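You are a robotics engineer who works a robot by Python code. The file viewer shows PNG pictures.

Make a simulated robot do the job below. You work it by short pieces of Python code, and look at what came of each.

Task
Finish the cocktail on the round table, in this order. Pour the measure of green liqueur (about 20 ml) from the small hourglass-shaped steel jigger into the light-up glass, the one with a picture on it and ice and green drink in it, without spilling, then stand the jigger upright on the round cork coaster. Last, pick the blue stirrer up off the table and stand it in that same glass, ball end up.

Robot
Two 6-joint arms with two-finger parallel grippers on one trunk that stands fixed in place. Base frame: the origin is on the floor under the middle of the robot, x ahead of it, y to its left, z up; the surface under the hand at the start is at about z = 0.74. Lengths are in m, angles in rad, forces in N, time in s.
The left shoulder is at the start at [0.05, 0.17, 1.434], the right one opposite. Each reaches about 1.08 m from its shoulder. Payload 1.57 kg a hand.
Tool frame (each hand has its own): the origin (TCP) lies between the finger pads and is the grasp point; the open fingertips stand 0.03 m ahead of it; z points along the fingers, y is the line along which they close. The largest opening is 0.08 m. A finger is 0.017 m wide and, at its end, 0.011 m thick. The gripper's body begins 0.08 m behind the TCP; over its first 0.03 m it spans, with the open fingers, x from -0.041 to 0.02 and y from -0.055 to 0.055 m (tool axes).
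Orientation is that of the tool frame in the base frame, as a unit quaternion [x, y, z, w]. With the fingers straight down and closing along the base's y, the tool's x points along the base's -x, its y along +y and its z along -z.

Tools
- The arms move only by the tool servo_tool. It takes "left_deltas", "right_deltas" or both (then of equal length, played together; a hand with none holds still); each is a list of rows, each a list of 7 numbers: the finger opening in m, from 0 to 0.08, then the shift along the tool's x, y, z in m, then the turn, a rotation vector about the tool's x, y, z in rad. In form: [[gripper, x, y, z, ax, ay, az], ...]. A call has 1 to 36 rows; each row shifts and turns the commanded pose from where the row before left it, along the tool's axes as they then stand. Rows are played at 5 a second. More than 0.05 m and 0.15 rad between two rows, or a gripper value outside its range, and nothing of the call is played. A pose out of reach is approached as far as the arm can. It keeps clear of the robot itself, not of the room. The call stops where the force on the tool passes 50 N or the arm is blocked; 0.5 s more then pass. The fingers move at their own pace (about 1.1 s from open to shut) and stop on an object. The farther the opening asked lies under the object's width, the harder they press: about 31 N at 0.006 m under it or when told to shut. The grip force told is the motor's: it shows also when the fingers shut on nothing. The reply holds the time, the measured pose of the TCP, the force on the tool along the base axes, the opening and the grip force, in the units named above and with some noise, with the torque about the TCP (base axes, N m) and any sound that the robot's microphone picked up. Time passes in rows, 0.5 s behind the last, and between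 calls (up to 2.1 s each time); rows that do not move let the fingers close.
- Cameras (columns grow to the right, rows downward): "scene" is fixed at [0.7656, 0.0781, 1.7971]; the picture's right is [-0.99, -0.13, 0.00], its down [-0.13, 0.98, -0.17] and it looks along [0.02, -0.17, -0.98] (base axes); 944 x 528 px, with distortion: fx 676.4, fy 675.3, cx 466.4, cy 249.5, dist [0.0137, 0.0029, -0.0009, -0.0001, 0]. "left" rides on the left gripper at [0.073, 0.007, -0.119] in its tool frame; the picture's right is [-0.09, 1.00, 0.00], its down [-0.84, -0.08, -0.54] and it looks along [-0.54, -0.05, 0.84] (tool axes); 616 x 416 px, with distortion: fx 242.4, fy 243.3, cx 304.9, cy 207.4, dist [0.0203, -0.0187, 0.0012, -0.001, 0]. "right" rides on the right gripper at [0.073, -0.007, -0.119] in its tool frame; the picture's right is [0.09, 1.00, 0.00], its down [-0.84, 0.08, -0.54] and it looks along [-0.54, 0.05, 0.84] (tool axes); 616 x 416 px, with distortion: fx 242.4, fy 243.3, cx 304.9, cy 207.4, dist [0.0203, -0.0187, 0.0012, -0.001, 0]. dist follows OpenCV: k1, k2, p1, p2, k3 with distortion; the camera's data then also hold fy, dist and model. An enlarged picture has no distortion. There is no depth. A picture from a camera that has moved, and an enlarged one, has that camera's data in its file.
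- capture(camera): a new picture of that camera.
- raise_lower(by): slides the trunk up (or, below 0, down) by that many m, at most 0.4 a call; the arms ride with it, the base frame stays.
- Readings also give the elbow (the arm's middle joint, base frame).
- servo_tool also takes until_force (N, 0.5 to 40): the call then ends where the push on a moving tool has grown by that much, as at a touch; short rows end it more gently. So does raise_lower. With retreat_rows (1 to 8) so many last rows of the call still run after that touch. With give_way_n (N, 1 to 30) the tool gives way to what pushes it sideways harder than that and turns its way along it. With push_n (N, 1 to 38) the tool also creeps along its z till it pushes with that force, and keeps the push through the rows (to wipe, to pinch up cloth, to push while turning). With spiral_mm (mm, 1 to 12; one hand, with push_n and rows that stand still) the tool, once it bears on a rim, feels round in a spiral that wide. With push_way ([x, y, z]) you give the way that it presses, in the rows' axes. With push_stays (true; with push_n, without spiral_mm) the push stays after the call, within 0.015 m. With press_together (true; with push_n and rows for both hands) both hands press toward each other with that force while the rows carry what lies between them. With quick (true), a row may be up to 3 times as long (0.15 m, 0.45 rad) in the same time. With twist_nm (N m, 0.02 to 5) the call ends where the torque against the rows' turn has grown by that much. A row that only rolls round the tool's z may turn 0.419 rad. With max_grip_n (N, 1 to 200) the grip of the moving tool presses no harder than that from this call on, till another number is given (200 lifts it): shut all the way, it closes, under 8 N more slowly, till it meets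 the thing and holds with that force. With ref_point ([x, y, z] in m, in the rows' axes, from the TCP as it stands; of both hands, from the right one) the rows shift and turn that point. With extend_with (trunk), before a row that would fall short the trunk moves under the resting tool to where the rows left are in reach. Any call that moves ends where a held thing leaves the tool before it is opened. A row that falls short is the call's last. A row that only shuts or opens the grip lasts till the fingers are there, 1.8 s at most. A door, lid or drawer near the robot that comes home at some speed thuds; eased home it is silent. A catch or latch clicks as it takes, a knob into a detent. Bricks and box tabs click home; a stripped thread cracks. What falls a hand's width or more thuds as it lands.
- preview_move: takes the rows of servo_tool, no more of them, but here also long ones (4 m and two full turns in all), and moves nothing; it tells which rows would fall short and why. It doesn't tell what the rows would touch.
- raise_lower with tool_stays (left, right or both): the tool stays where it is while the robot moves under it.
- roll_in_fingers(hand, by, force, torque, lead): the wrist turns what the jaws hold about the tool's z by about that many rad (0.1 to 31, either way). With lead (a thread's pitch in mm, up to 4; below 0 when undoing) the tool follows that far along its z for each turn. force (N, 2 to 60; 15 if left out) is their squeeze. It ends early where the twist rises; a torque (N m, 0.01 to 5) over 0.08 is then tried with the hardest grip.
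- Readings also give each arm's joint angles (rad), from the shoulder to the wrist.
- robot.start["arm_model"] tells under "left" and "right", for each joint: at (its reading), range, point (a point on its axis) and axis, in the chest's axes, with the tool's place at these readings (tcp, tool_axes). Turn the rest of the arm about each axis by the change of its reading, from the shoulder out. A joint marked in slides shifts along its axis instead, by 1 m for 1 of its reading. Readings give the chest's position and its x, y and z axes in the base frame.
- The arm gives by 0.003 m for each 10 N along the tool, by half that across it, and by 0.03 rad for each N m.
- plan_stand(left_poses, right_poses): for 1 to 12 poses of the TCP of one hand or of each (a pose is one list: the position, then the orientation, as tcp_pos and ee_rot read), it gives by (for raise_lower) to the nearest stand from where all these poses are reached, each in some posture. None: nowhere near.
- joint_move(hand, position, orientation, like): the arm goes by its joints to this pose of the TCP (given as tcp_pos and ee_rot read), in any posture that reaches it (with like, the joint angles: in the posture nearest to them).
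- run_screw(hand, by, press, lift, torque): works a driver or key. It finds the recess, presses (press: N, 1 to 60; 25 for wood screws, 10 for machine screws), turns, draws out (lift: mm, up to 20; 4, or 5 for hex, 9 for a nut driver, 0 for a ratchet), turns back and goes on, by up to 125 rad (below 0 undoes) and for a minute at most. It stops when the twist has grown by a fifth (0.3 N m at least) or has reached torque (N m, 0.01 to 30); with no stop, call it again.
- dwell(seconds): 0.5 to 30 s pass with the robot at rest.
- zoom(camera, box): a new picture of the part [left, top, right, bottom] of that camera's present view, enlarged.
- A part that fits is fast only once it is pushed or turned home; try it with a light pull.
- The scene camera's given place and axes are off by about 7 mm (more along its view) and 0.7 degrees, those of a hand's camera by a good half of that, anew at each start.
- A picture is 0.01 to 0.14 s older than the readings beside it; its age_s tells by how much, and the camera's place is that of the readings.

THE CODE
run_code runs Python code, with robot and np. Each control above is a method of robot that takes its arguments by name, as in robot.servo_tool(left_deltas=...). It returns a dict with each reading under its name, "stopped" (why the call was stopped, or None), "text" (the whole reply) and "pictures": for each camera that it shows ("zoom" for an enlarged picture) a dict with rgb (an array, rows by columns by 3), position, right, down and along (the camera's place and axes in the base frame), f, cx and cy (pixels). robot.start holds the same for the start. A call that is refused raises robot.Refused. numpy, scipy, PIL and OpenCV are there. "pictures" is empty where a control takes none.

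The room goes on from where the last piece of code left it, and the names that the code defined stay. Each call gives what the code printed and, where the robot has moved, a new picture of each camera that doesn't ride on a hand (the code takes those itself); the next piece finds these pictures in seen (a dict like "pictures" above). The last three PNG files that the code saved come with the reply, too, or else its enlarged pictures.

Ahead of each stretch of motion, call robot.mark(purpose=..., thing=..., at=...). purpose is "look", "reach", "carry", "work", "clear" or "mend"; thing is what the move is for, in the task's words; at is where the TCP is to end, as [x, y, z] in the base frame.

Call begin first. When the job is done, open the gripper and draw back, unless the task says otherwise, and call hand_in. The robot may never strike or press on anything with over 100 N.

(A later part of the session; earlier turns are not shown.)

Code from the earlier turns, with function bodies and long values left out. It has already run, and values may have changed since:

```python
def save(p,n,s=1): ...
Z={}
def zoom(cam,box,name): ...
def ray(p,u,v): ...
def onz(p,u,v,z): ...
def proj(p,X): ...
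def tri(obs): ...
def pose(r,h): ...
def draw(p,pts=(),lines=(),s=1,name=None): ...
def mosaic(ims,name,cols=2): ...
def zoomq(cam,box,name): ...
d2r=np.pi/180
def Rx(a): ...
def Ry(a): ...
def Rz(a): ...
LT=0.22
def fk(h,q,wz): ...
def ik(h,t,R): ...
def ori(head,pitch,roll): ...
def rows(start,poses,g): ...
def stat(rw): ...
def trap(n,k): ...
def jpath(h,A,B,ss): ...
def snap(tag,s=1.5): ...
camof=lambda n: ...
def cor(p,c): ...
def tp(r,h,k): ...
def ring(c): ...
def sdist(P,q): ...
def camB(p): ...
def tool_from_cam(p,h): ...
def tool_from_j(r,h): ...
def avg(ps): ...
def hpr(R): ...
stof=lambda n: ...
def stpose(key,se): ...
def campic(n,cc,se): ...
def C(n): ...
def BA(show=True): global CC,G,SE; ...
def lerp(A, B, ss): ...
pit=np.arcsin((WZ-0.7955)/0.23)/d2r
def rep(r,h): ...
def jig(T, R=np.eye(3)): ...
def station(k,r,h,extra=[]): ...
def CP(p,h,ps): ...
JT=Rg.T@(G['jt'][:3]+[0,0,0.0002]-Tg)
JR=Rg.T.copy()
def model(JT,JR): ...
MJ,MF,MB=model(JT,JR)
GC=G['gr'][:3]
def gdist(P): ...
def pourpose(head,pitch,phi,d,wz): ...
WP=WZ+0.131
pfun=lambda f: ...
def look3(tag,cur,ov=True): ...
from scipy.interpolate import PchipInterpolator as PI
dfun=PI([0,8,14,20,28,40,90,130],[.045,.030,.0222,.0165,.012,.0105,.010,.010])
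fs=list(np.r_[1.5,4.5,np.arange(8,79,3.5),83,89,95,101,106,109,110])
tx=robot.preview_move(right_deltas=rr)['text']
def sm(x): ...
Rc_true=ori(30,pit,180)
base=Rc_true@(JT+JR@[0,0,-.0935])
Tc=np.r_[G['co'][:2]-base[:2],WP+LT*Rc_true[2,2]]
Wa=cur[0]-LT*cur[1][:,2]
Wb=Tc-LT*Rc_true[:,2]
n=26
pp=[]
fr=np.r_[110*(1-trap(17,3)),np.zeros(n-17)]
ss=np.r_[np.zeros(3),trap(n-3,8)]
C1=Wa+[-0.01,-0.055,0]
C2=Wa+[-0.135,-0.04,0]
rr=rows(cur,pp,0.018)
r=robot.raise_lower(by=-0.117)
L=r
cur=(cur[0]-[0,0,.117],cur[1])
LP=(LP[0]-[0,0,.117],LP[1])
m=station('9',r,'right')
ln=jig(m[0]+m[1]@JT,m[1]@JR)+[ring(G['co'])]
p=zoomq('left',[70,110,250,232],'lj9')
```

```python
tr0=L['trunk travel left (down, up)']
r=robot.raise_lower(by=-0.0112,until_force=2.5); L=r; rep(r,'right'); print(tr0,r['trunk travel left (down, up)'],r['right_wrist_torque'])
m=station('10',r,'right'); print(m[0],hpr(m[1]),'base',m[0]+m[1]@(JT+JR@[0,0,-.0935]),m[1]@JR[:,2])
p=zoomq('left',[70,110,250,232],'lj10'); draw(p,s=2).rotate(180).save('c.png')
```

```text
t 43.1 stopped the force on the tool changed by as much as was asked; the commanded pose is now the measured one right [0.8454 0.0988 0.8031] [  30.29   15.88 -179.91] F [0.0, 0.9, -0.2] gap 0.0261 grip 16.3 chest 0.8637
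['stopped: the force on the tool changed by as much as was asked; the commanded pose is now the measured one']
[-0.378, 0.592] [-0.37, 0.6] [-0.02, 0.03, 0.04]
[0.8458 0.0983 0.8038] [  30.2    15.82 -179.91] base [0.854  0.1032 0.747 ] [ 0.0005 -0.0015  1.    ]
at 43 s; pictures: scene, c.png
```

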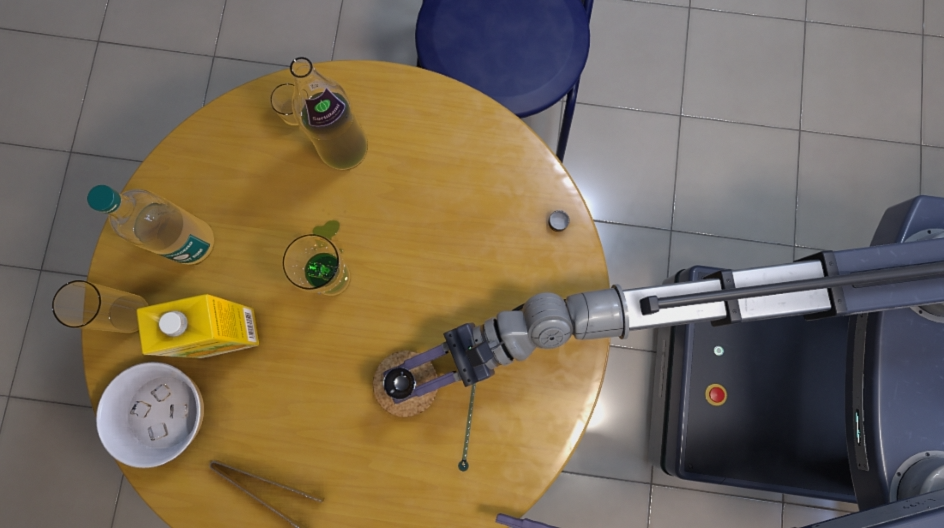

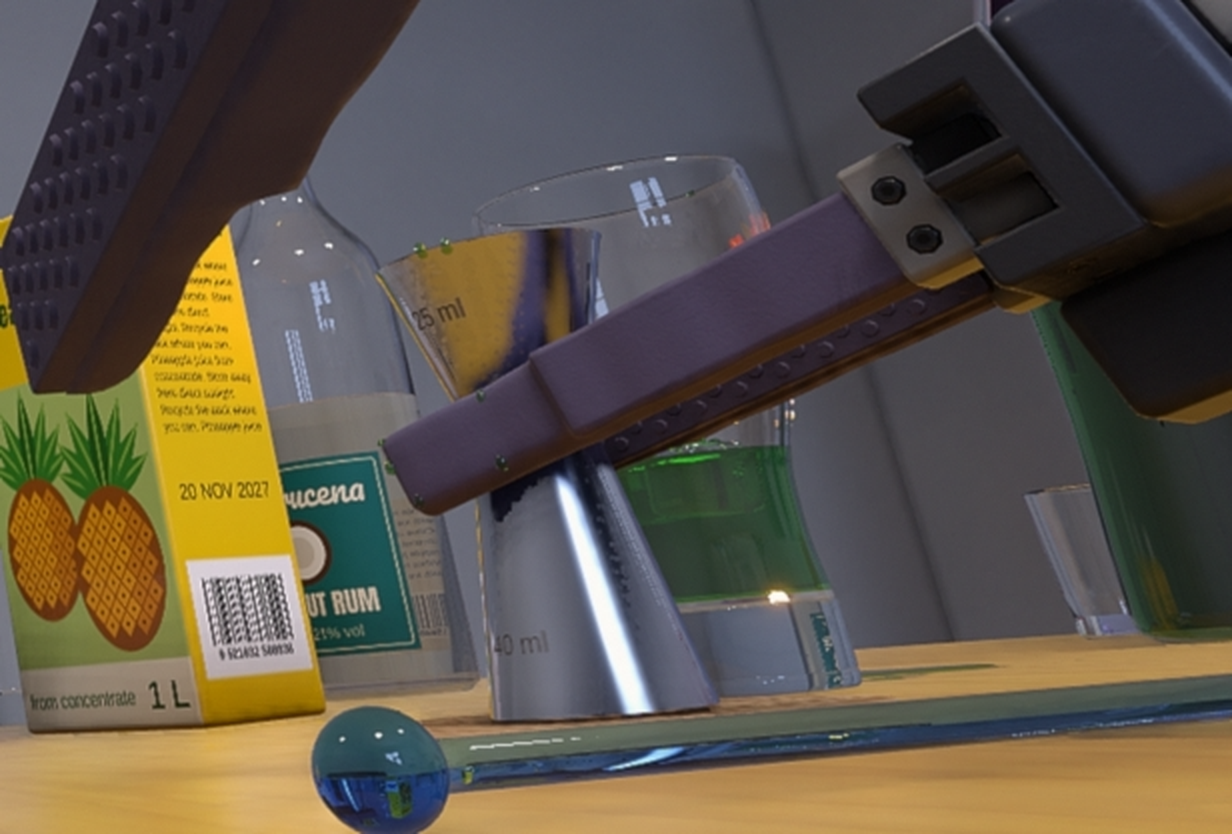

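```python
Wz_now=0.8642; up=0.16
curR=(m[0]+[0,0,up],m[1])
curL=avg([pose(L,'left'),tool_from_j(L,'left'),(LP[0]-[0,0,.0085],LP[1]),(LP[0]-[0,0,.0085],LP[1])]); curL=(curL[0]+[0,0,up],curL[1])
sdir=(G['sb']-G['bb']); SLEN=np.linalg.norm(sdir); sdir/=SLEN
Rs=ori(np.arctan2(sdir[1],sdir[0])/d2r,75,180); Ts=G['bb']+0.021*sdir-0.026*Rs[:,2]
print(Ts,ik('left',Ts,Rs),ik('left',*curL))
Rp=ori(16,15.8,180); Tp=np.array([0.69,-0.115,curR[0][2]])
n=19; ss=trap(n,5)
pl=jpath('left',curL,(Ts,Rs),ss); pr=jpath('right',curR,(Tp,Rp),np.r_[trap(14,4),np.ones(n-14)])
rl=rows(curL,pl,np.linspace(0.08,0.03,n)); rr=rows(curR,pr,0.08); print(stat(rl),stat(rr))
for (t,R),(t2,_) in list(zip(pl,pr))[::2]: print(t+0.03*R[:,2],t2)
assert stat(rl)[2]<0.15
robot.mark(purpose='clear',thing='steel jigger',at=curR[0].tolist())
r=robot.servo_tool(right_deltas=[[g,0,0,0,0,0,0] for g in(0.032,0.08)]); rep(r,'right')
p=zoomq('scene',[350,340,490,425],'sj11'); draw(p,name='b.png')
assert r['right_finger_gap']>0.075
r=robot.raise_lower(by=up); L=r; rep(r,'right'); rep(r,'left')
print(robot.preview_move(left_deltas=rl,right_deltas=rr)['text'])
```

```text
[0.7518 0.1975 0.7737] (array([ 0.1197,  0.707 , -0.2599,  1.6024, -1.4527]), np.float64(0.9862033950348449)) (array([ 0.3864,  0.4402, -1.0449,  0.5399,  1.1081]), np.float64(1.0238866710332006))
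(19, np.float64(0.023), np.float64(0.1835)) (19, np.float64(0.0276), np.float64(0.0248))
[0.6987 0.3133 0.959 ] [0.8453 0.0973 0.9638]
[0.7089 0.3004 0.9486] [0.8327 0.0719 0.9638]
[0.7295 0.2705 0.9209] [0.8059 0.0246 0.9638]
[0.745  0.2417 0.8885] [ 0.7757 -0.0201  0.9638]
[0.7535 0.2192 0.857 ] [ 0.743  -0.061   0.9638]
[0.7566 0.2035 0.8287] [ 0.7088 -0.0973  0.9639]
[0.756  0.1941 0.8056] [ 0.6907 -0.1144  0.9639]
[0.7537 0.1902 0.7895] [ 0.69   -0.115   0.9639]
[0.752  0.1897 0.7832] [ 0.69   -0.115   0.9639]
[0.7518 0.1897 0.7824] [ 0.69   -0.115   0.9639]
Traceback (most recent call last):
  File "code24", line 12, in <module>
    assert stat(rl)[2]<0.15
           ^^^^^^^^^^^^^^^^
AssertionError
at 43 s; pictures: none, as the robot has not moved
```

```python
n=22; ss=trap(n,4)
pl=jpath('left',curL,(Ts,Rs),ss); pr=jpath('right',curR,(Tp,Rp),np.r_[trap(14,4),np.ones(n-14)])
rl=rows(curL,pl,np.linspace(0.08,0.03,n)); rr=rows(curR,pr,0.08); print(stat(rl),stat(rr))
assert stat(rl)[2]<0.15
robot.mark(purpose='clear',thing='steel jigger',at=curR[0].tolist())
r=robot.servo_tool(right_deltas=[[g,0,0,0,0,0,0] for g in(0.032,0.08)]); rep(r,'right')
assert r['right_finger_gap']>0.075
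r=robot.raise_lower(by=up); L=r; rep(r,'right'); rep(r,'left')
tx=robot.preview_move(left_deltas=rl,right_deltas=rr)['text']; print(tx); assert 'every row' in tx
robot.mark(purpose='reach',thing='blue stirrer',at=Ts.tolist())
r=robot.servo_tool(left_deltas=rl,right_deltas=rr); L=r; rep(r,'right'); rep(r,'left'); curL=pl[-1]; curR=pr[-1]
m=station('11',r,'left'); mr=station('11',r,'right'); print(m[0],hpr(m[1]),curL[0],hpr(curL[1]))
p=zoomq('left',[170,20,450,235],'ls11'); draw(CP(p,'left',m),pts=[G['bb'],G['sb']]+[m[0]+m[1]@[x,y,.03] for x in(-.008,.008) for y in(-.015,.015)],s=2,name='m.png')
print(2*proj(CP(p,'left',m),np.array([G['bb'],G['sb']])))
p=robot.capture(camera='right')['pictures']['right']; save(p,'right.png',1.5)
```

```text
(22, np.float64(0.0185), np.float64(0.1453)) (22, np.float64(0.0276), np.float64(0.0248))
t 45.3 stopped None right [0.8452 0.0987 0.8033] [ 30.19  15.75 179.96] F [0.0, 0.5, 0.2] gap 0.0798 grip 0.2 chest 0.8637
[]
t 47.8 stopped None right [0.8469 0.0986 0.9639] [ 30.21  15.84 179.98] F [0.7, -0.4, 0.4] gap 0.0798 grip 0.1 chest 1.0243
[]
t 47.8 stopped None left [0.6708 0.3164 0.9665] [-5.33 15.04 -0.13] F [0.5, 0.2, 0.5] gap 0.0801 grip 0.1 chest 1.0243
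[]
every row is in reach
t 52.9 stopped None right [ 0.6894 -0.1149  0.9637] [  16.2    15.82 -179.8 ] F [0.1, 0.6, 0.1] gap 0.0798 grip 0.0 chest 1.0244
[]
t 52.9 stopped None left [0.7525 0.1977 0.8107] [ -90.2    75.38 -179.8 ] F [0.2, 0.3, -1.0] gap 0.029 grip 0.1 chest 1.0244
[]
[0.753  0.198  0.8115] [ -90.25   75.31 -179.91] [0.7518 0.1975 0.8114] [-90.14  75.   180.  ]
[[ 615.3243  684.9968]
 [ 531.8395 -252.9704]]
at 53 s; pictures: scene, m.png, right.png
```

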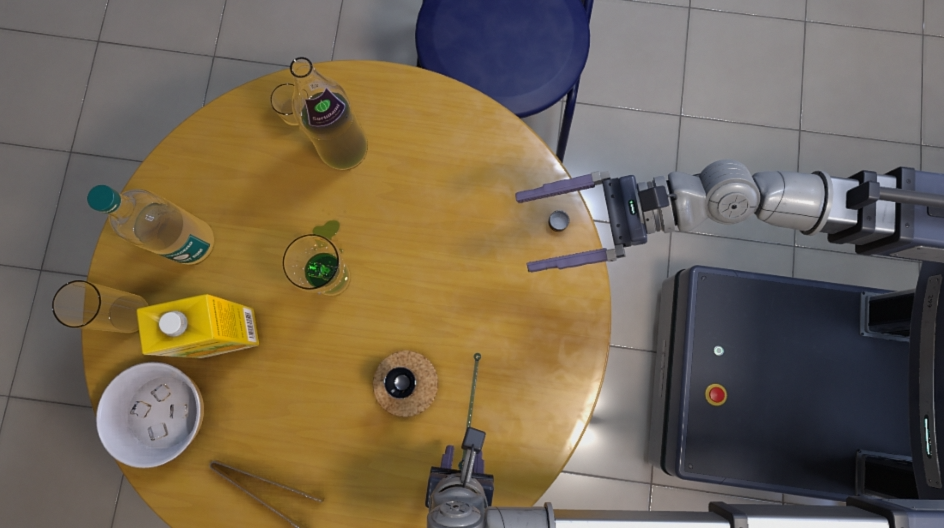

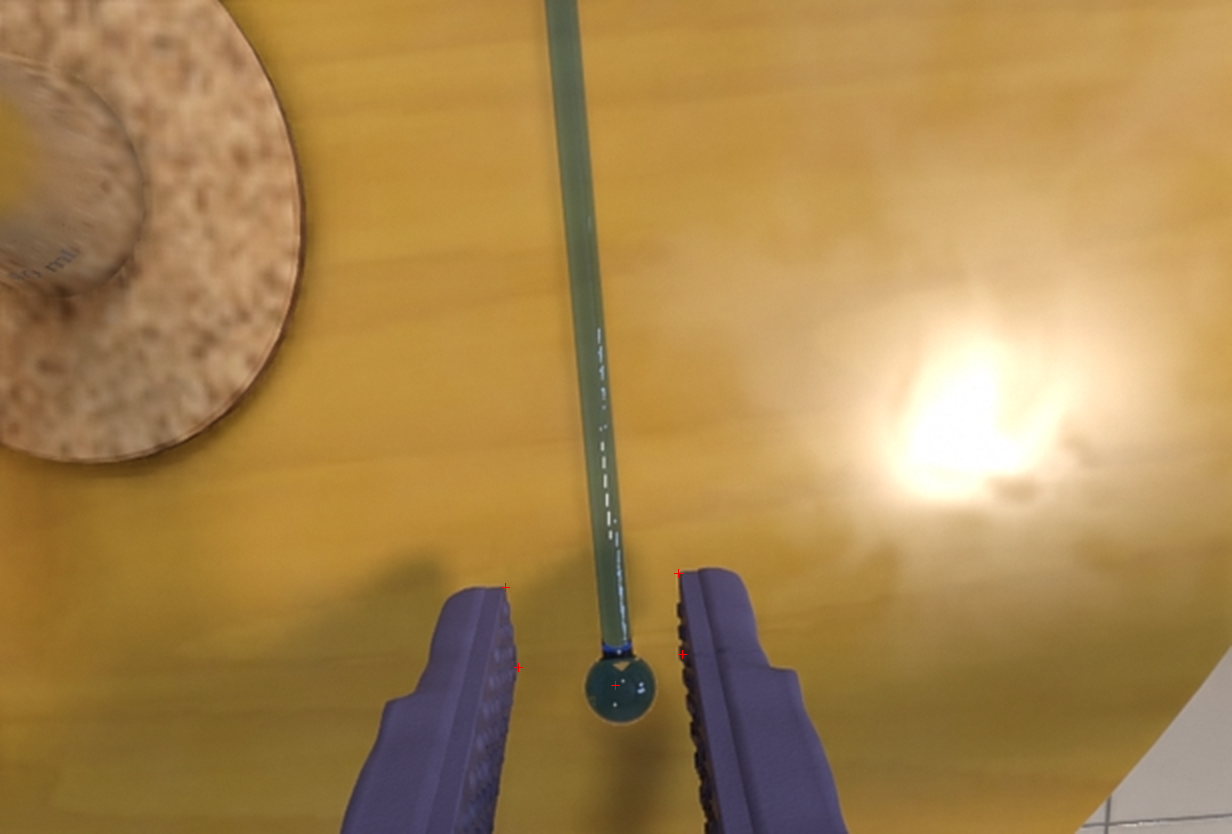

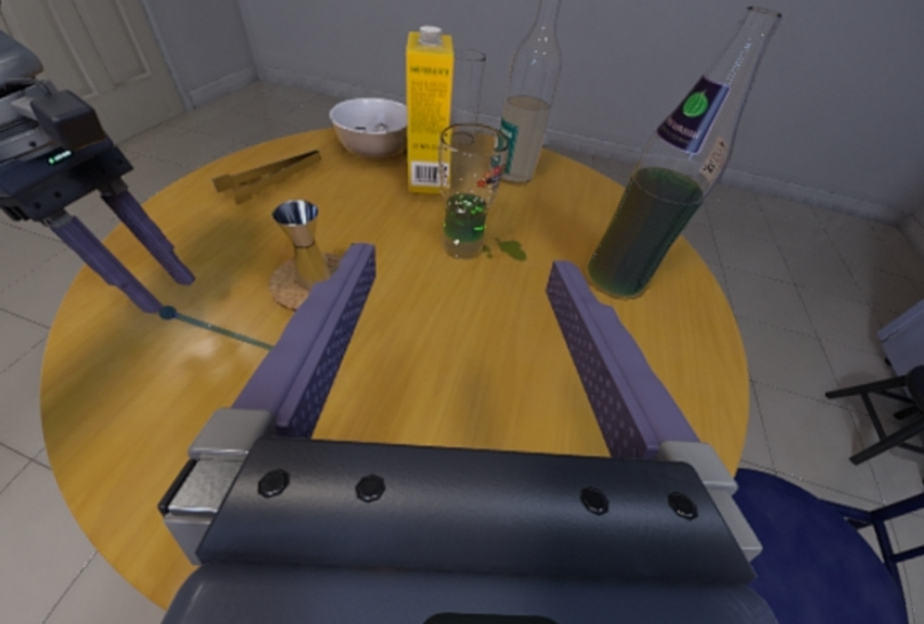

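```python
bb2=onz(CP(Z['ls11'],'left',m),620/2,689/2,G['bb'][2]); print(bb2)
dn=m[0][2]-Ts[2]
r=robot.raise_lower(by=-float(dn),until_force=4); L=r; rep(r,'left')
curL=(m[0]-[0,0,dn],m[1])
m=station('12',r,'left',[curL]); print(m[0],hpr(m[1]))
p=zoomq('left',[170,20,450,235],'ls12'); draw(CP(p,'left',m),pts=[bb2],s=2,name='m.png')
if not r['stopped']:
    dy=float(curL[1][:,1]@(bb2+0.021*sdir-curL[0])); print(dy)
    r=robot.servo_tool(left_deltas=[[0.018,0,dy,0,0,0,0],[0.0,0,0,0,0,0,0]],max_grip_n=15); L=r; rep(r,'left')
    m=station('13',r,'left'); print(m[0],hpr(m[1]))
    p=zoomq('left',[170,20,450,235],'ls13'); draw(p,s=2,name='b.png')
    p=zoomq('right',[30,120,230,255],'rs13'); draw(p,s=2,name='c.png')
```

```text
[0.7509 0.2128 0.7489]
t 55.9 stopped None left [0.7528 0.1988 0.7737] [-90.48  75.13 179.85] F [0.3, 0.3, 0.3] gap 0.029 grip 0.0 chest 0.9867
[]
[0.7534 0.1983 0.7739] [ -90.31   75.23 -179.98]
0.0021838999979095046
t 58.4 stopped None left [0.75   0.1977 0.7732] [-90.78  74.88 179.55] F [-1.1, -0.5, -0.9] gap 0.0053 grip 16.3 chest 0.9868
[]
[0.7507 0.1978 0.7745] [-90.78  74.87 179.48]
at 58 s; pictures: scene, m.png, b.png, c.png
```

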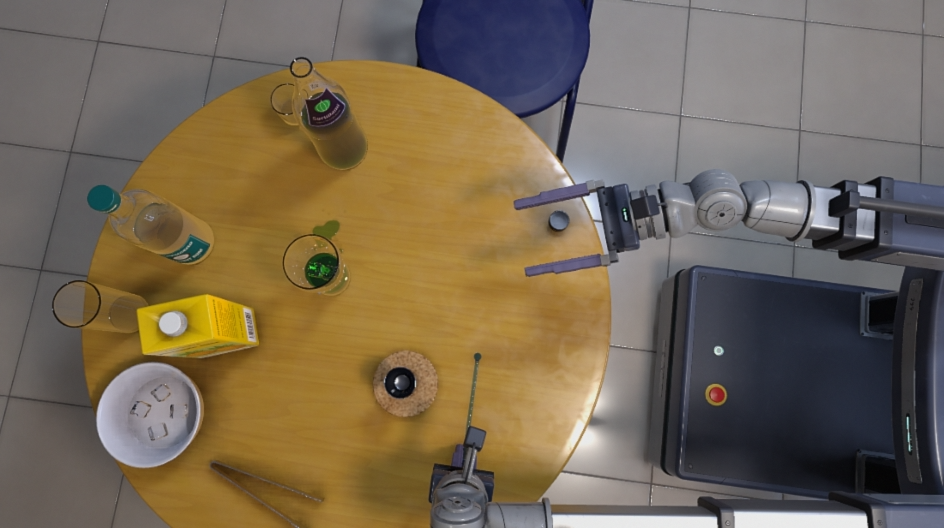

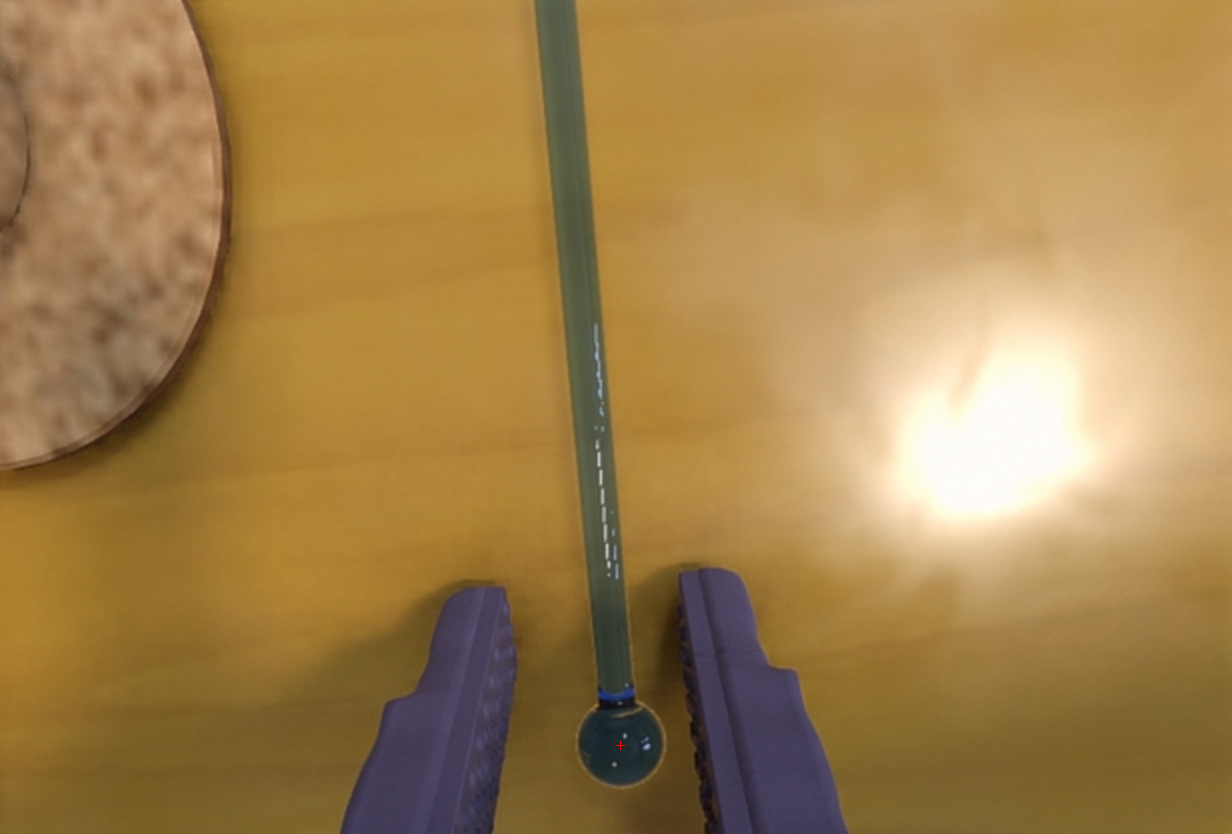

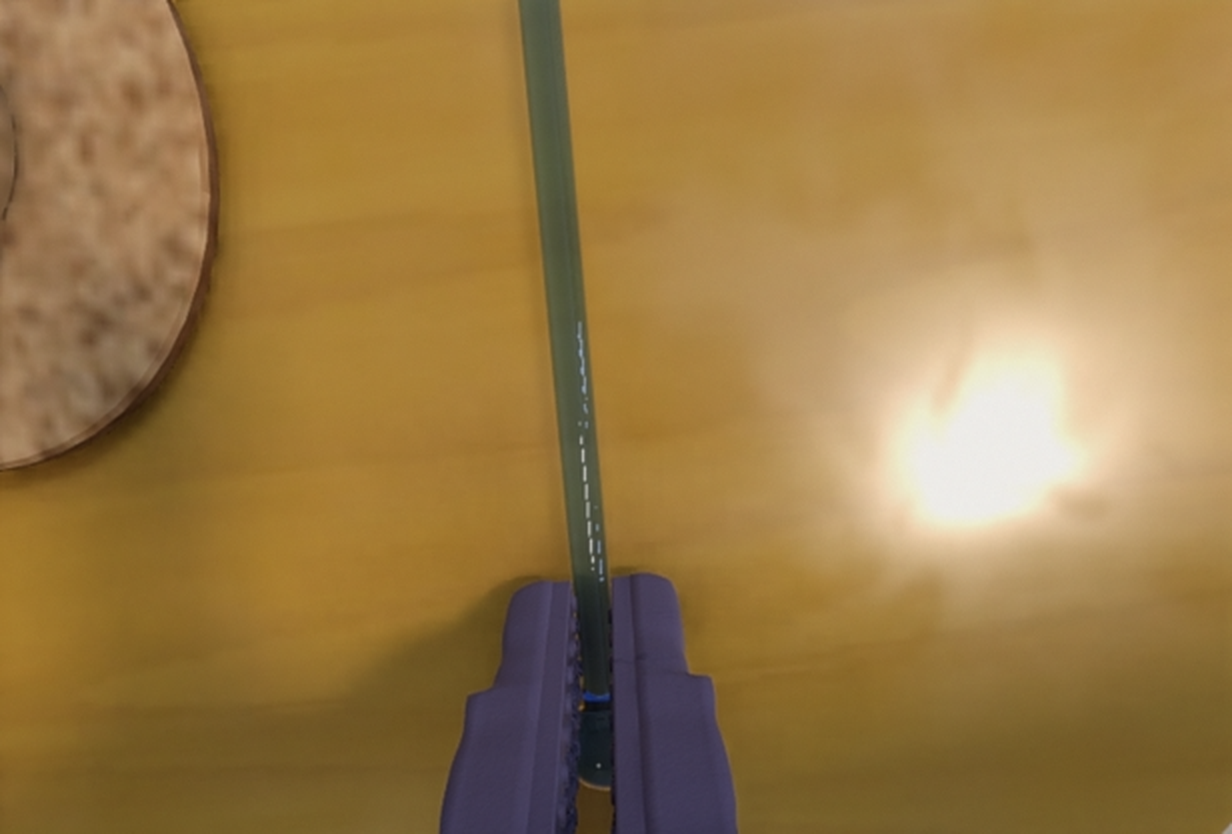

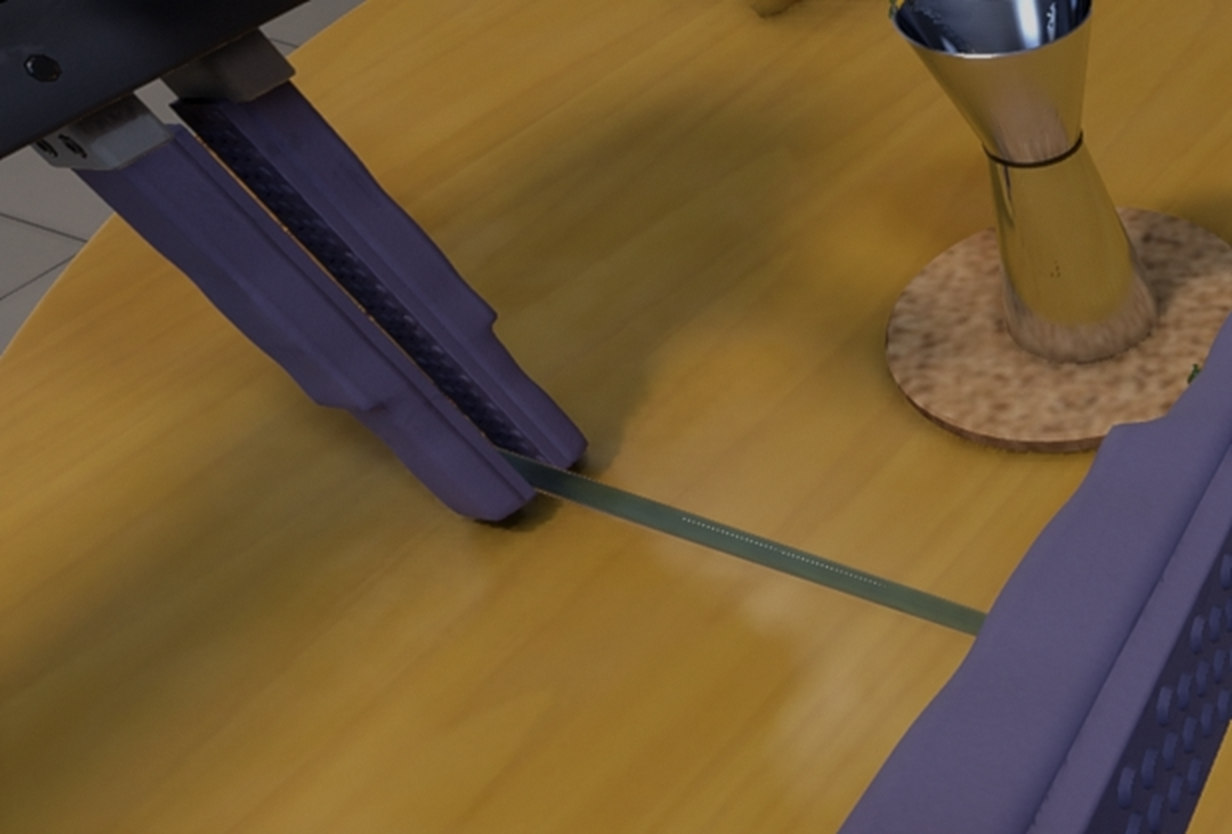

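```python
curL=(np.array([0.7510,0.1980,0.7741]),m[1])
BBt=curL[1].T@(bb2-curL[0]); SBt=curL[1].T@(bb2+SLEN*sdir-curL[0]); print(BBt,SBt); BBt[1]=SBt[1]=0
robot.mark(purpose='carry',thing='blue stirrer to the light-up glass',at=[0.965,-0.055,0.925])
r=robot.raise_lower(by=0.135); L=r; rep(r,'left'); curL=(curL[0]+[0,0,.135],curL[1])
m=station('14',r,'left',[curL]); mr=station('14',r,'right'); print(m[0],hpr(m[1])); curL=m
p=zoomq('left',[130,0,490,245],'ls14'); draw(CP(p,'left',m),pts=[m[0]+m[1]@x for x in(BBt,SBt)],s=1.5,name='m.png')
p=zoomq('scene',[370,350,600,500],'ss14'); draw(C('ss14'),pts=[m[0]+m[1]@x for x in(BBt,SBt)],name='b.png'); print(proj(C('ss14'),m[0]+m[1]@SBt))
# glass profile from earlier side views
def prof(p,u,v):
    o,d=ray(p,u,v); s=(GC[:2]-o[:2])@d[:2]/(d[:2]@d[:2]); X=o+s*d; return round(float(np.hypot(*(X[:2]-GC[:2]))),4),round(float(X[2]),4)
print('inner bottom',[prof(C('lst3'),u/2,v/2) for u,v in[(700,332),(900,316)]],'level',[prof(C('lst3'),u/2,v/2) for u,v in[(733,433),(917,410)]])
L7=stpose(('3','left'),SE); L7=(L7[0]+[0,0,.131],L7[1])
for nme,qs in(('lj7',[(530,510),(699,513)]),('lj8',[(522,487),(694,487)])): print(nme,[prof(CP(Z[nme],'left',L7),(1231-u)/2,(833-v)/2) for u,v in qs])
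print('ice',[onz(C('sj9'),u,v,0.812)[:2]-GC[:2] for u,v in[(352,318),(422,330),(410,392),(339,378),(424,333),(478,341),(410,398)]])
```

```text
[-0.0208  0.0001  0.0205] [ 0.1358 -0.0002  0.0653]
t 60.5 stopped None left [0.7506 0.1993 0.9086] [-90.78  74.88 179.55] F [0.6, -0.1, 0.1] gap 0.0053 grip 16.8 chest 1.1205
[]
[0.751  0.1986 0.9084] [-90.74  74.89 179.54]
[[452.7716  19.0619]]
inner bottom [(0.0257, 0.7679), (0.029, 0.7691)] level [(0.025, 0.7992), (0.0269, 0.7994)]
lj7 [(0.0267, 0.7979), (0.0263, 0.7966)]
lj8 [(0.0274, 0.8061), (0.0271, 0.8053)]
ice [array([ 0.0213, -0.0097]), array([-0.0009, -0.0088]), array([-0.0005,  0.0109]), array([0.0221, 0.0094]), array([-0.0017, -0.0079]), array([-0.0188, -0.0076]), array([-0.0008,  0.0127])]
at 60 s; pictures: scene, m.png, b.png
```

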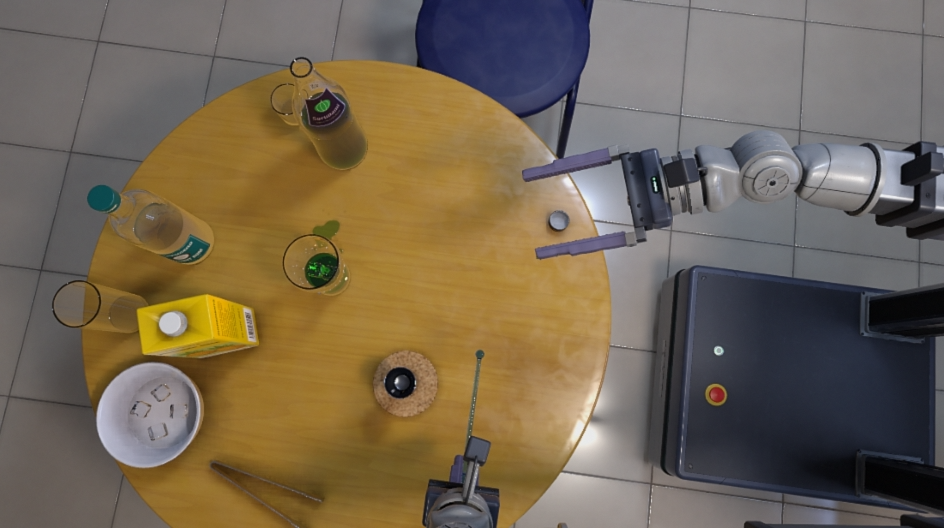

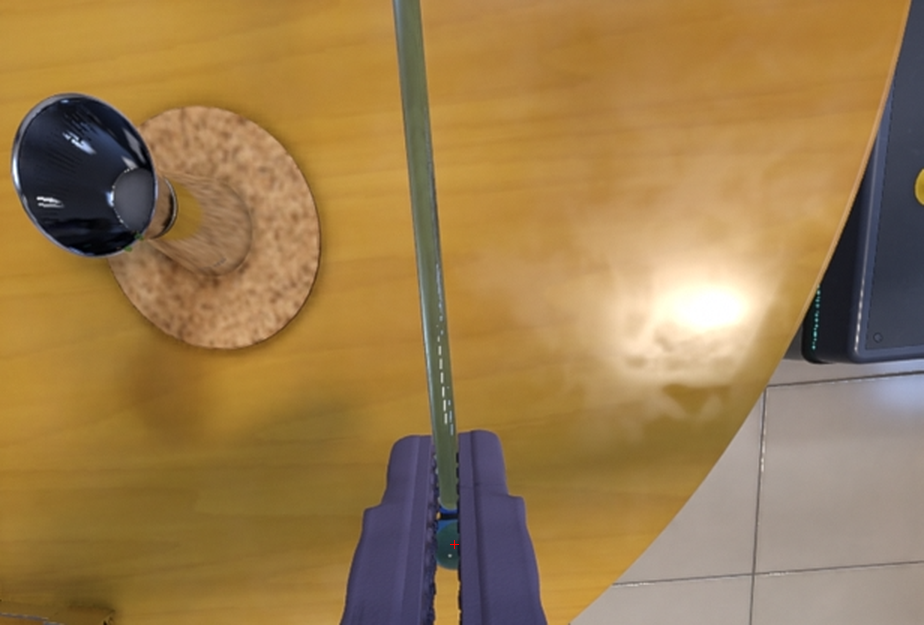

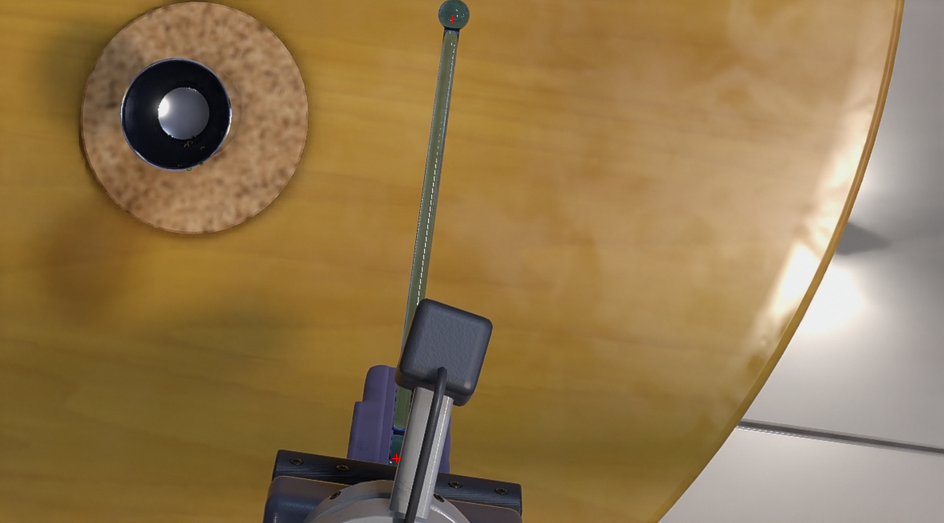

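```python
sd=(SBt-BBt)/np.linalg.norm(SBt-BBt); pv=np.arctan2(sd[2],sd[0])/d2r
Ri=ori(-30,pv,0); print(pv,Ri@sd)
WZ2=(curL[0]-LT*curL[1][:,2])[2]; aim=GC[:2]+[-0.003,-0.0162]
Ti=np.r_[aim-(Ri@SBt)[:2],WZ2+LT*Ri[2,2]]; print(Ti,Ti+Ri@SBt,ik('left',Ti,Ri))
ss=trap(24,6)
for nm,pp in(('joint',jpath('left',curL,(Ti,Ri),ss)),('slerp',lerp(curL,(Ti,Ri),ss))):
    print(nm,stat(rows(curL,pp,0)),robot.preview_move(left_deltas=rows(curL,pp,0))['text'])
    for t,R in pp[1::1]:
        tip=t+R@SBt; print(t,tip,round(gdist(tip[None])-.0057,3),round(np.linalg.norm(tip-[.854,.103,.839])-.028,3),ik('left',t,R)[0])
```

```text
15.968373207079507 [ 0. -0. -1.]
[ 0.9687 -0.0489  1.0603] [ 0.9907 -0.0616  0.9118] (array([-0.1526,  0.7442, -0.9026,  0.4601,  0.9553]), np.float64(1.120839722162029))
joint (24, np.float64(0.0235), np.float64(0.1568)) every row is in reach
[0.7538 0.196  0.9087] [0.7503 0.0478 0.8817] 0.216 0.097 [ 0.1194  0.7073 -0.2672  1.5954 -1.4267]
[0.7602 0.1899 0.9094] [0.7507 0.0417 0.8836] 0.213 0.1 [ 0.1138  0.7081 -0.2804  1.5718 -1.3773]
[0.7709 0.1794 0.911 ] [0.7515 0.0321 0.8863] 0.21 0.105 [ 0.1042  0.7094 -0.3028  1.5318 -1.2932]
[0.7851 0.1652 0.9138] [0.7527 0.0203 0.8889] 0.205 0.112 [ 0.0911  0.7111 -0.3332  1.4774 -1.1792]
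[0.8011 0.1488 0.9181] [0.7548 0.0082 0.8904] 0.2 0.119 [ 0.0762  0.7132 -0.3682  1.4149 -1.0479]
[0.8169 0.1322 0.9234] [ 0.7583 -0.0026  0.8905] 0.195 0.124 [ 0.0609  0.7152 -0.4039  1.3512 -0.9144]
[0.8321 0.1158 0.9297] [ 0.7635 -0.0121  0.8892] 0.188 0.127 [ 0.0457  0.7173 -0.4395  1.2876 -0.7808]
[0.8467 0.0995 0.9369] [ 0.7706 -0.0206  0.887 ] 0.18 0.129 [ 0.0304  0.7194 -0.4751  1.2239 -0.6473]
[0.8606 0.0837 0.9449] [ 0.78   -0.0281  0.8841] 0.17 0.129 [ 0.0152  0.7214 -0.5107  1.1603 -0.5137]
[0.8739 0.0682 0.9536] [ 0.7916 -0.0349  0.881 ] 0.158 0.129 [-0.0001  0.7235 -0.5464  1.0966 -0.3802]
[0.8866 0.0533 0.963 ] [ 0.8055 -0.0411  0.878 ] 0.144 0.129 [-0.0153  0.7256 -0.582   1.033  -0.2467]
[0.8985 0.0389 0.973 ] [ 0.8216 -0.0466  0.8757] 0.127 0.129 [-0.0306  0.7276 -0.6176  0.9693 -0.1131]
[0.9098 0.0252 0.9834] [ 0.8396 -0.0516  0.8744] 0.11 0.131 [-0.0458  0.7297 -0.6533  0.9057  0.0204]
[0.9203 0.0122 0.9941] [ 0.8594 -0.0558  0.8743] 0.09 0.135 [-0.0611  0.7318 -0.6889  0.842   0.154 ]
[0.9301 0.     1.0052] [ 0.8805 -0.0594  0.8759] 0.069 0.141 [-0.0763  0.7338 -0.7245  0.7784  0.2875]
[ 0.9392 -0.0114  1.0163] [ 0.9025 -0.062   0.8793] 0.048 0.149 [-0.0916  0.7359 -0.7601  0.7147  0.4211]
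[ 0.9476 -0.0221  1.0275] [ 0.925  -0.0637  0.8845] 0.026 0.159 [-0.1068  0.738  -0.7958  0.6511  0.5546]
[ 0.9552 -0.0317  1.0385] [ 0.9472 -0.0643  0.8916] 0.006 0.171 [-0.1218  0.74   -0.8308  0.5885  0.6859]
[ 0.9613 -0.0394  1.0479] [ 0.9661 -0.0638  0.8993] 0.002 0.182 [-0.1348  0.7418 -0.8612  0.5342  0.7999]
[ 0.9654 -0.0447  1.0547] [ 0.9796 -0.0628  0.9058] 0.013 0.19 [-0.1444  0.7431 -0.8836  0.4941  0.8839]
[ 0.9677 -0.0476  1.0586] [ 0.9874 -0.062   0.9099] 0.02 0.196 [-0.1501  0.7439 -0.8968  0.4705  0.9334]
[ 0.9686 -0.0487  1.0601] [ 0.9904 -0.0616  0.9116] 0.022 0.198 [-0.1523  0.7442 -0.902   0.4612  0.953 ]
[ 0.9687 -0.0489  1.0603] [ 0.9907 -0.0616  0.9118] 0.022 0.198 [-0.1526  0.7442 -0.9026  0.4601  0.9553]
slerp (24, np.float64(0.0263), np.float64(0.134)) every row is in reach
[0.7535 0.1986 0.908 ] [0.7509 0.0507 0.8791] 0.216 0.094 [ 0.1193  0.707  -0.2545  1.5942 -1.4332]
[0.7593 0.1983 0.9071] [0.7529 0.0512 0.8754] 0.215 0.091 [ 0.1134  0.7073 -0.2395  1.5675 -1.3988]
[0.7696 0.1974 0.9062] [0.7569 0.0519 0.8693] 0.211 0.086 [ 0.1035  0.7077 -0.2157  1.5213 -1.3412]
[0.7841 0.1955 0.9061] [0.7635 0.053  0.8618] 0.206 0.078 [ 0.09    0.7084 -0.1867  1.4569 -1.2646]
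[0.8013 0.192  0.9075] [0.7728 0.054  0.8542] 0.198 0.068 [ 0.0745  0.7093 -0.1578  1.3808 -1.1779]
[0.8193 0.187  0.9106] [0.7838 0.0547 0.8478] 0.188 0.058 [ 0.0588  0.7105 -0.1336  1.3018 -1.0906]
[0.8373 0.1803 0.9155] [0.7964 0.0548 0.8428] 0.177 0.047 [ 0.0431  0.7118 -0.1147  1.2217 -1.0031]
[0.8552 0.1719 0.9219] [0.8103 0.0541 0.8394] 0.164 0.038 [ 0.0275  0.7133 -0.1014  1.141  -0.9146]
[0.8726 0.1617 0.9298] [0.8253 0.0524 0.8375] 0.15 0.03 [ 0.012   0.7149 -0.0944  1.0602 -0.8235]
[0.8893 0.1498 0.939 ] [0.8412 0.0496 0.8373] 0.135 0.027 [-0.0035  0.7168 -0.0945  0.9798 -0.7287]
[0.9049 0.1362 0.9493] [0.8577 0.0454 0.8387] 0.119 0.03 [-0.0189  0.7188 -0.1028  0.9006 -0.6281]
[0.9193 0.1208 0.9607] [0.8745 0.0399 0.8418] 0.102 0.038 [-0.0342  0.7209 -0.1211  0.8233 -0.5198]
[0.9322 0.1038 0.9728] [0.8914 0.0328 0.8463] 0.084 0.052 [-0.0494  0.7233 -0.1515  0.7487 -0.4009]
[0.9435 0.0852 0.9855] [0.9082 0.0241 0.8524] 0.066 0.069 [-0.0645  0.7258 -0.197   0.6782 -0.2682]
[0.9529 0.0653 0.9985] [0.9245 0.0138 0.8598] 0.046 0.088 [-0.0795  0.7284 -0.261   0.6134 -0.1178]
[0.9603 0.0442 1.0116] [0.9401 0.0019 0.8684] 0.027 0.108 [-0.0943  0.7313 -0.3472  0.5564  0.0542]
[0.9656 0.022  1.0245] [ 0.9547 -0.0117  0.8781] 0.007 0.13 [-0.1091  0.7343 -0.458   0.5098  0.2508]
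[ 0.9688 -0.0007  1.0369] [ 0.9679 -0.0266  0.8885] -0.002 0.151 [-0.1235  0.7374 -0.5904  0.4771  0.4677]
[ 0.9698 -0.0209  1.0472] [ 0.9784 -0.0407  0.8981] 0.015 0.171 [-0.1359  0.7402 -0.7197  0.4612  0.6707]
[ 0.9696 -0.036   1.0545] [ 0.9853 -0.0518  0.9055] 0.023 0.186 [-0.1449  0.7423 -0.819   0.4576  0.8248]
[ 0.969  -0.0449  1.0586] [ 0.9891 -0.0585  0.9099] 0.022 0.194 [-0.1503  0.7436 -0.8772  0.4588  0.9155]
[ 0.9688 -0.0485  1.0601] [ 0.9906 -0.0613  0.9116] 0.022 0.198 [-0.1523  0.7441 -0.9     0.46    0.9511]
[ 0.9687 -0.0489  1.0603] [ 0.9907 -0.0616  0.9118] 0.022 0.198 [-0.1526  0.7442 -0.9026  0.4601  0.9553]
at 60 s; pictures: scene
```

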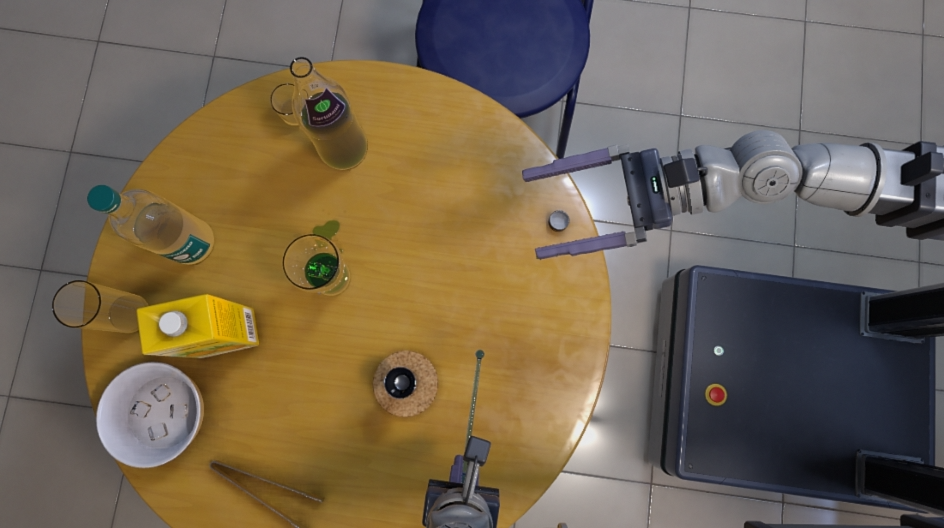

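```python
qa,_=ik('left',*curL); qb,_=ik('left',Ti,Ri); n=28
pad=lambda s:np.r_[s,np.ones(n-len(s))]
sy=pad(trap(26,6)); sb_=pad(trap(22,5)); sc=pad(trap(24,4))
rr_=qa[1]-0.02*pad(trap(16,5))+(qb[1]-qa[1]+0.02)*np.r_[np.zeros(n-11),trap(11,5)]
pp=[fk('left',[qa[0]+(qb[0]-qa[0])*sy[i],rr_[i],qa[2]+(qb[2]-qa[2])*sc[i],qa[3]+(qb[3]-qa[3])*sb_[i],qa[4]+(qb[4]-qa[4])*sc[i]],WZ2) for i in range(n)]
rl=rows(curL,pp,0.0); print(stat(rl))
tips=np.array([t+R@SBt for t,R in pp]); fine=np.concatenate([np.linspace(a,b,6) for a,b in zip(tips,tips[1:])])
cg=gdist(fine)-.0057; cj=np.linalg.norm(fine-[.854,.103,.839],axis=1).min()-.028
rt=mr[0]+mr[1]@[0,-.05,.03]; ch=min(np.linalg.norm(t+R@x-rt) for t,R in pp for x in(SBt,(SBt+BBt)/2,BBt,[.09,0,-.13],[0,0,-.22],[0,.055,-.09],[0,-.055,-.09]))
print(cg,cj,ch,tips[:,2].min())
tx=robot.preview_move(left_deltas=rl)['text']; print(tx)
assert 'every row' in tx and cg>0.011 and cj>0.04 and ch>0.09 and stat(rl)[2]<0.15
r=robot.servo_tool(left_deltas=rl); L=r; rep(r,'left'); curL=pp[-1]
m=station('15',r,'left'); mr=station('15',r,'right',[mr]); print(m[0],hpr(m[1]),m[0]+m[1]@SBt,m[1]@sd)
P2=[m[0]+m[1]@x for x in(BBt,SBt)]
p=zoomq('scene',[230,195,400,305],'ss15'); draw(C('ss15'),pts=P2+[np.r_[P2[1][:2],0.806]],lines=[ring(G['gr'])],name='b.png'); print(proj(C('ss15'),np.array(P2)))
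p=zoomq('right',[150,0,470,225],'rs15'); draw(CP(p,'right',mr),pts=P2,lines=[ring(G['gr'])],s=2,name='m.png'); print(2*proj(CP(p,'right',mr),np.array(P2)))
```

```text
(28, np.float64(0.0201), np.float64(0.1459))
0.012675279409021932 0.09602964949646908 0.1378093395381999 0.8797362199170387
every row is in reach
t 66.2 stopped None left [ 0.9696 -0.0482  1.0601] [-29.85  15.96   0.21] F [0.5, 0.3, -0.5] gap 0.0053 grip 15.9 chest 1.1205
[]
[ 0.969  -0.0495  1.0604] [-29.84  15.89   0.19] [ 0.9915 -0.0619  0.9119] [ 0.0028  0.0021 -1.    ]
[[294.3817 117.3374]
 [451.9842 247.7695]]
[[710.9559 120.5841]
 [652.0715 503.1321]]
at 66 s; pictures: scene, b.png, m.png
```

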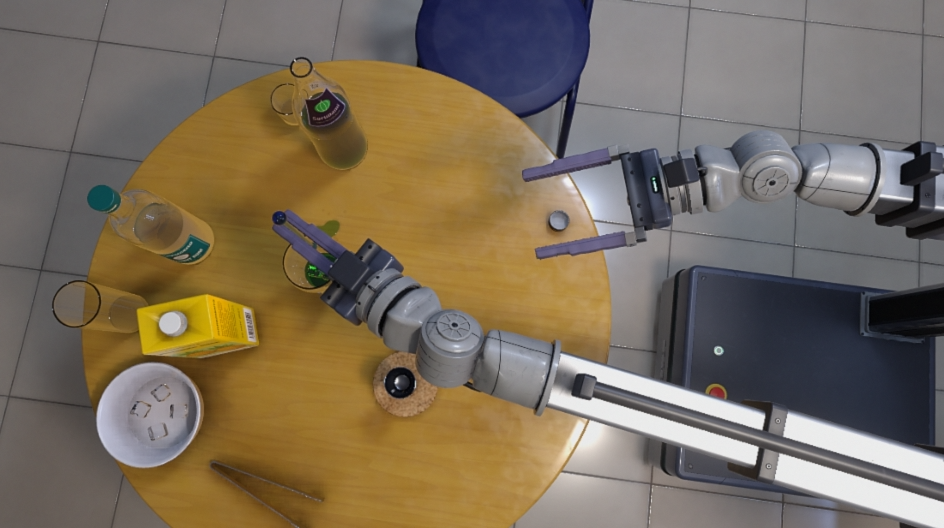

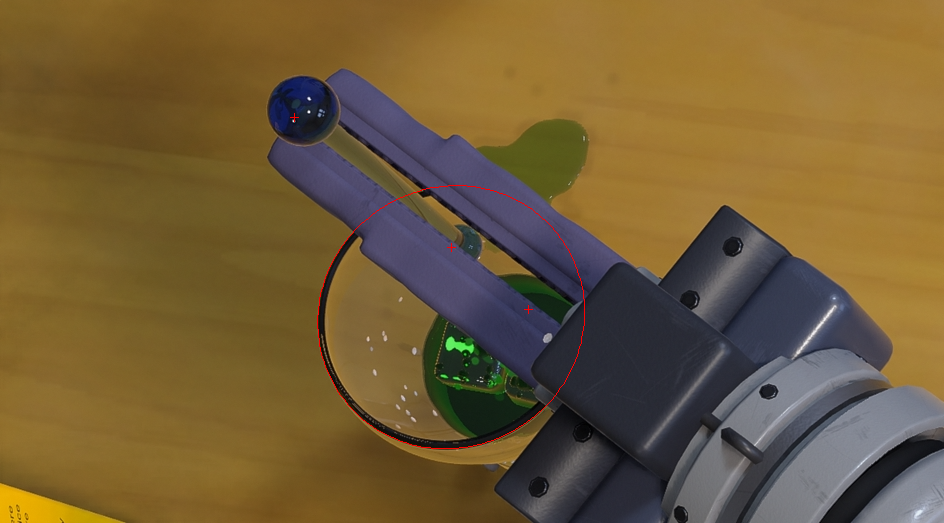

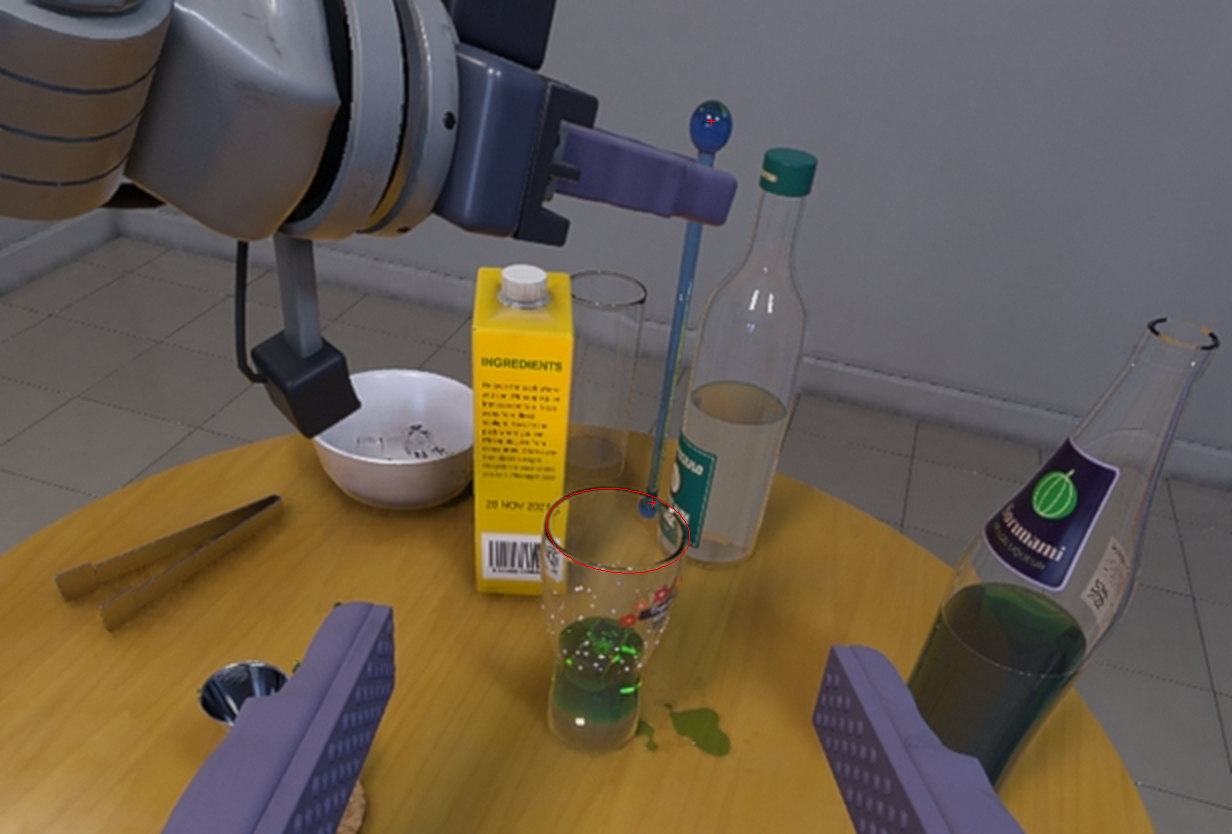

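```python
r=robot.raise_lower(by=-0.09); L=r; rep(r,'left')
m=station('16',r,'left',[(m[0]-[0,0,.09],m[1])]*2); mr=station('16',r,'right',[(mr[0]-[0,0,.09],mr[1])]*3)
def lookS(tag):
    P2=[m[0]+m[1]@x for x in(BBt,SBt)]; print('tip',P2[1])
    ln=[ring(G['gr']),ring([*GC[:2],.769,.025])]
    p=zoomq('scene',[240,205,390,305],'ss'+tag); draw(C('ss'+tag),pts=P2,name='b.png'); print(proj(C('ss'+tag),np.array(P2)))
    p=zoomq('right',[190,20,430,185],'rs'+tag); draw(CP(p,'right',mr),pts=P2,lines=ln,s=2,name='m.png'); print(2*proj(CP(p,'right',mr),np.array(P2)))
    p=zoomq('left',[130,0,490,245],'ls'+tag); draw(CP(p,'left',m),pts=P2,lines=ln,s=1.5).rotate(180).save('c.png')
lookS('16')
```

```text
t 67.9 stopped None left [ 0.969  -0.0485  0.9708] [-29.69  15.96   0.23] F [0.6, -0.9, 0.0] gap 0.0053 grip 16.1 chest 1.0318
[]
tip [ 0.9915 -0.0616  0.8225]
[[380.7615 162.6989]
 [522.0063 279.7305]]
[[747.2077  56.3379]
 [666.3774 581.9249]]
at 68 s; pictures: scene, b.png, m.png, c.png
```

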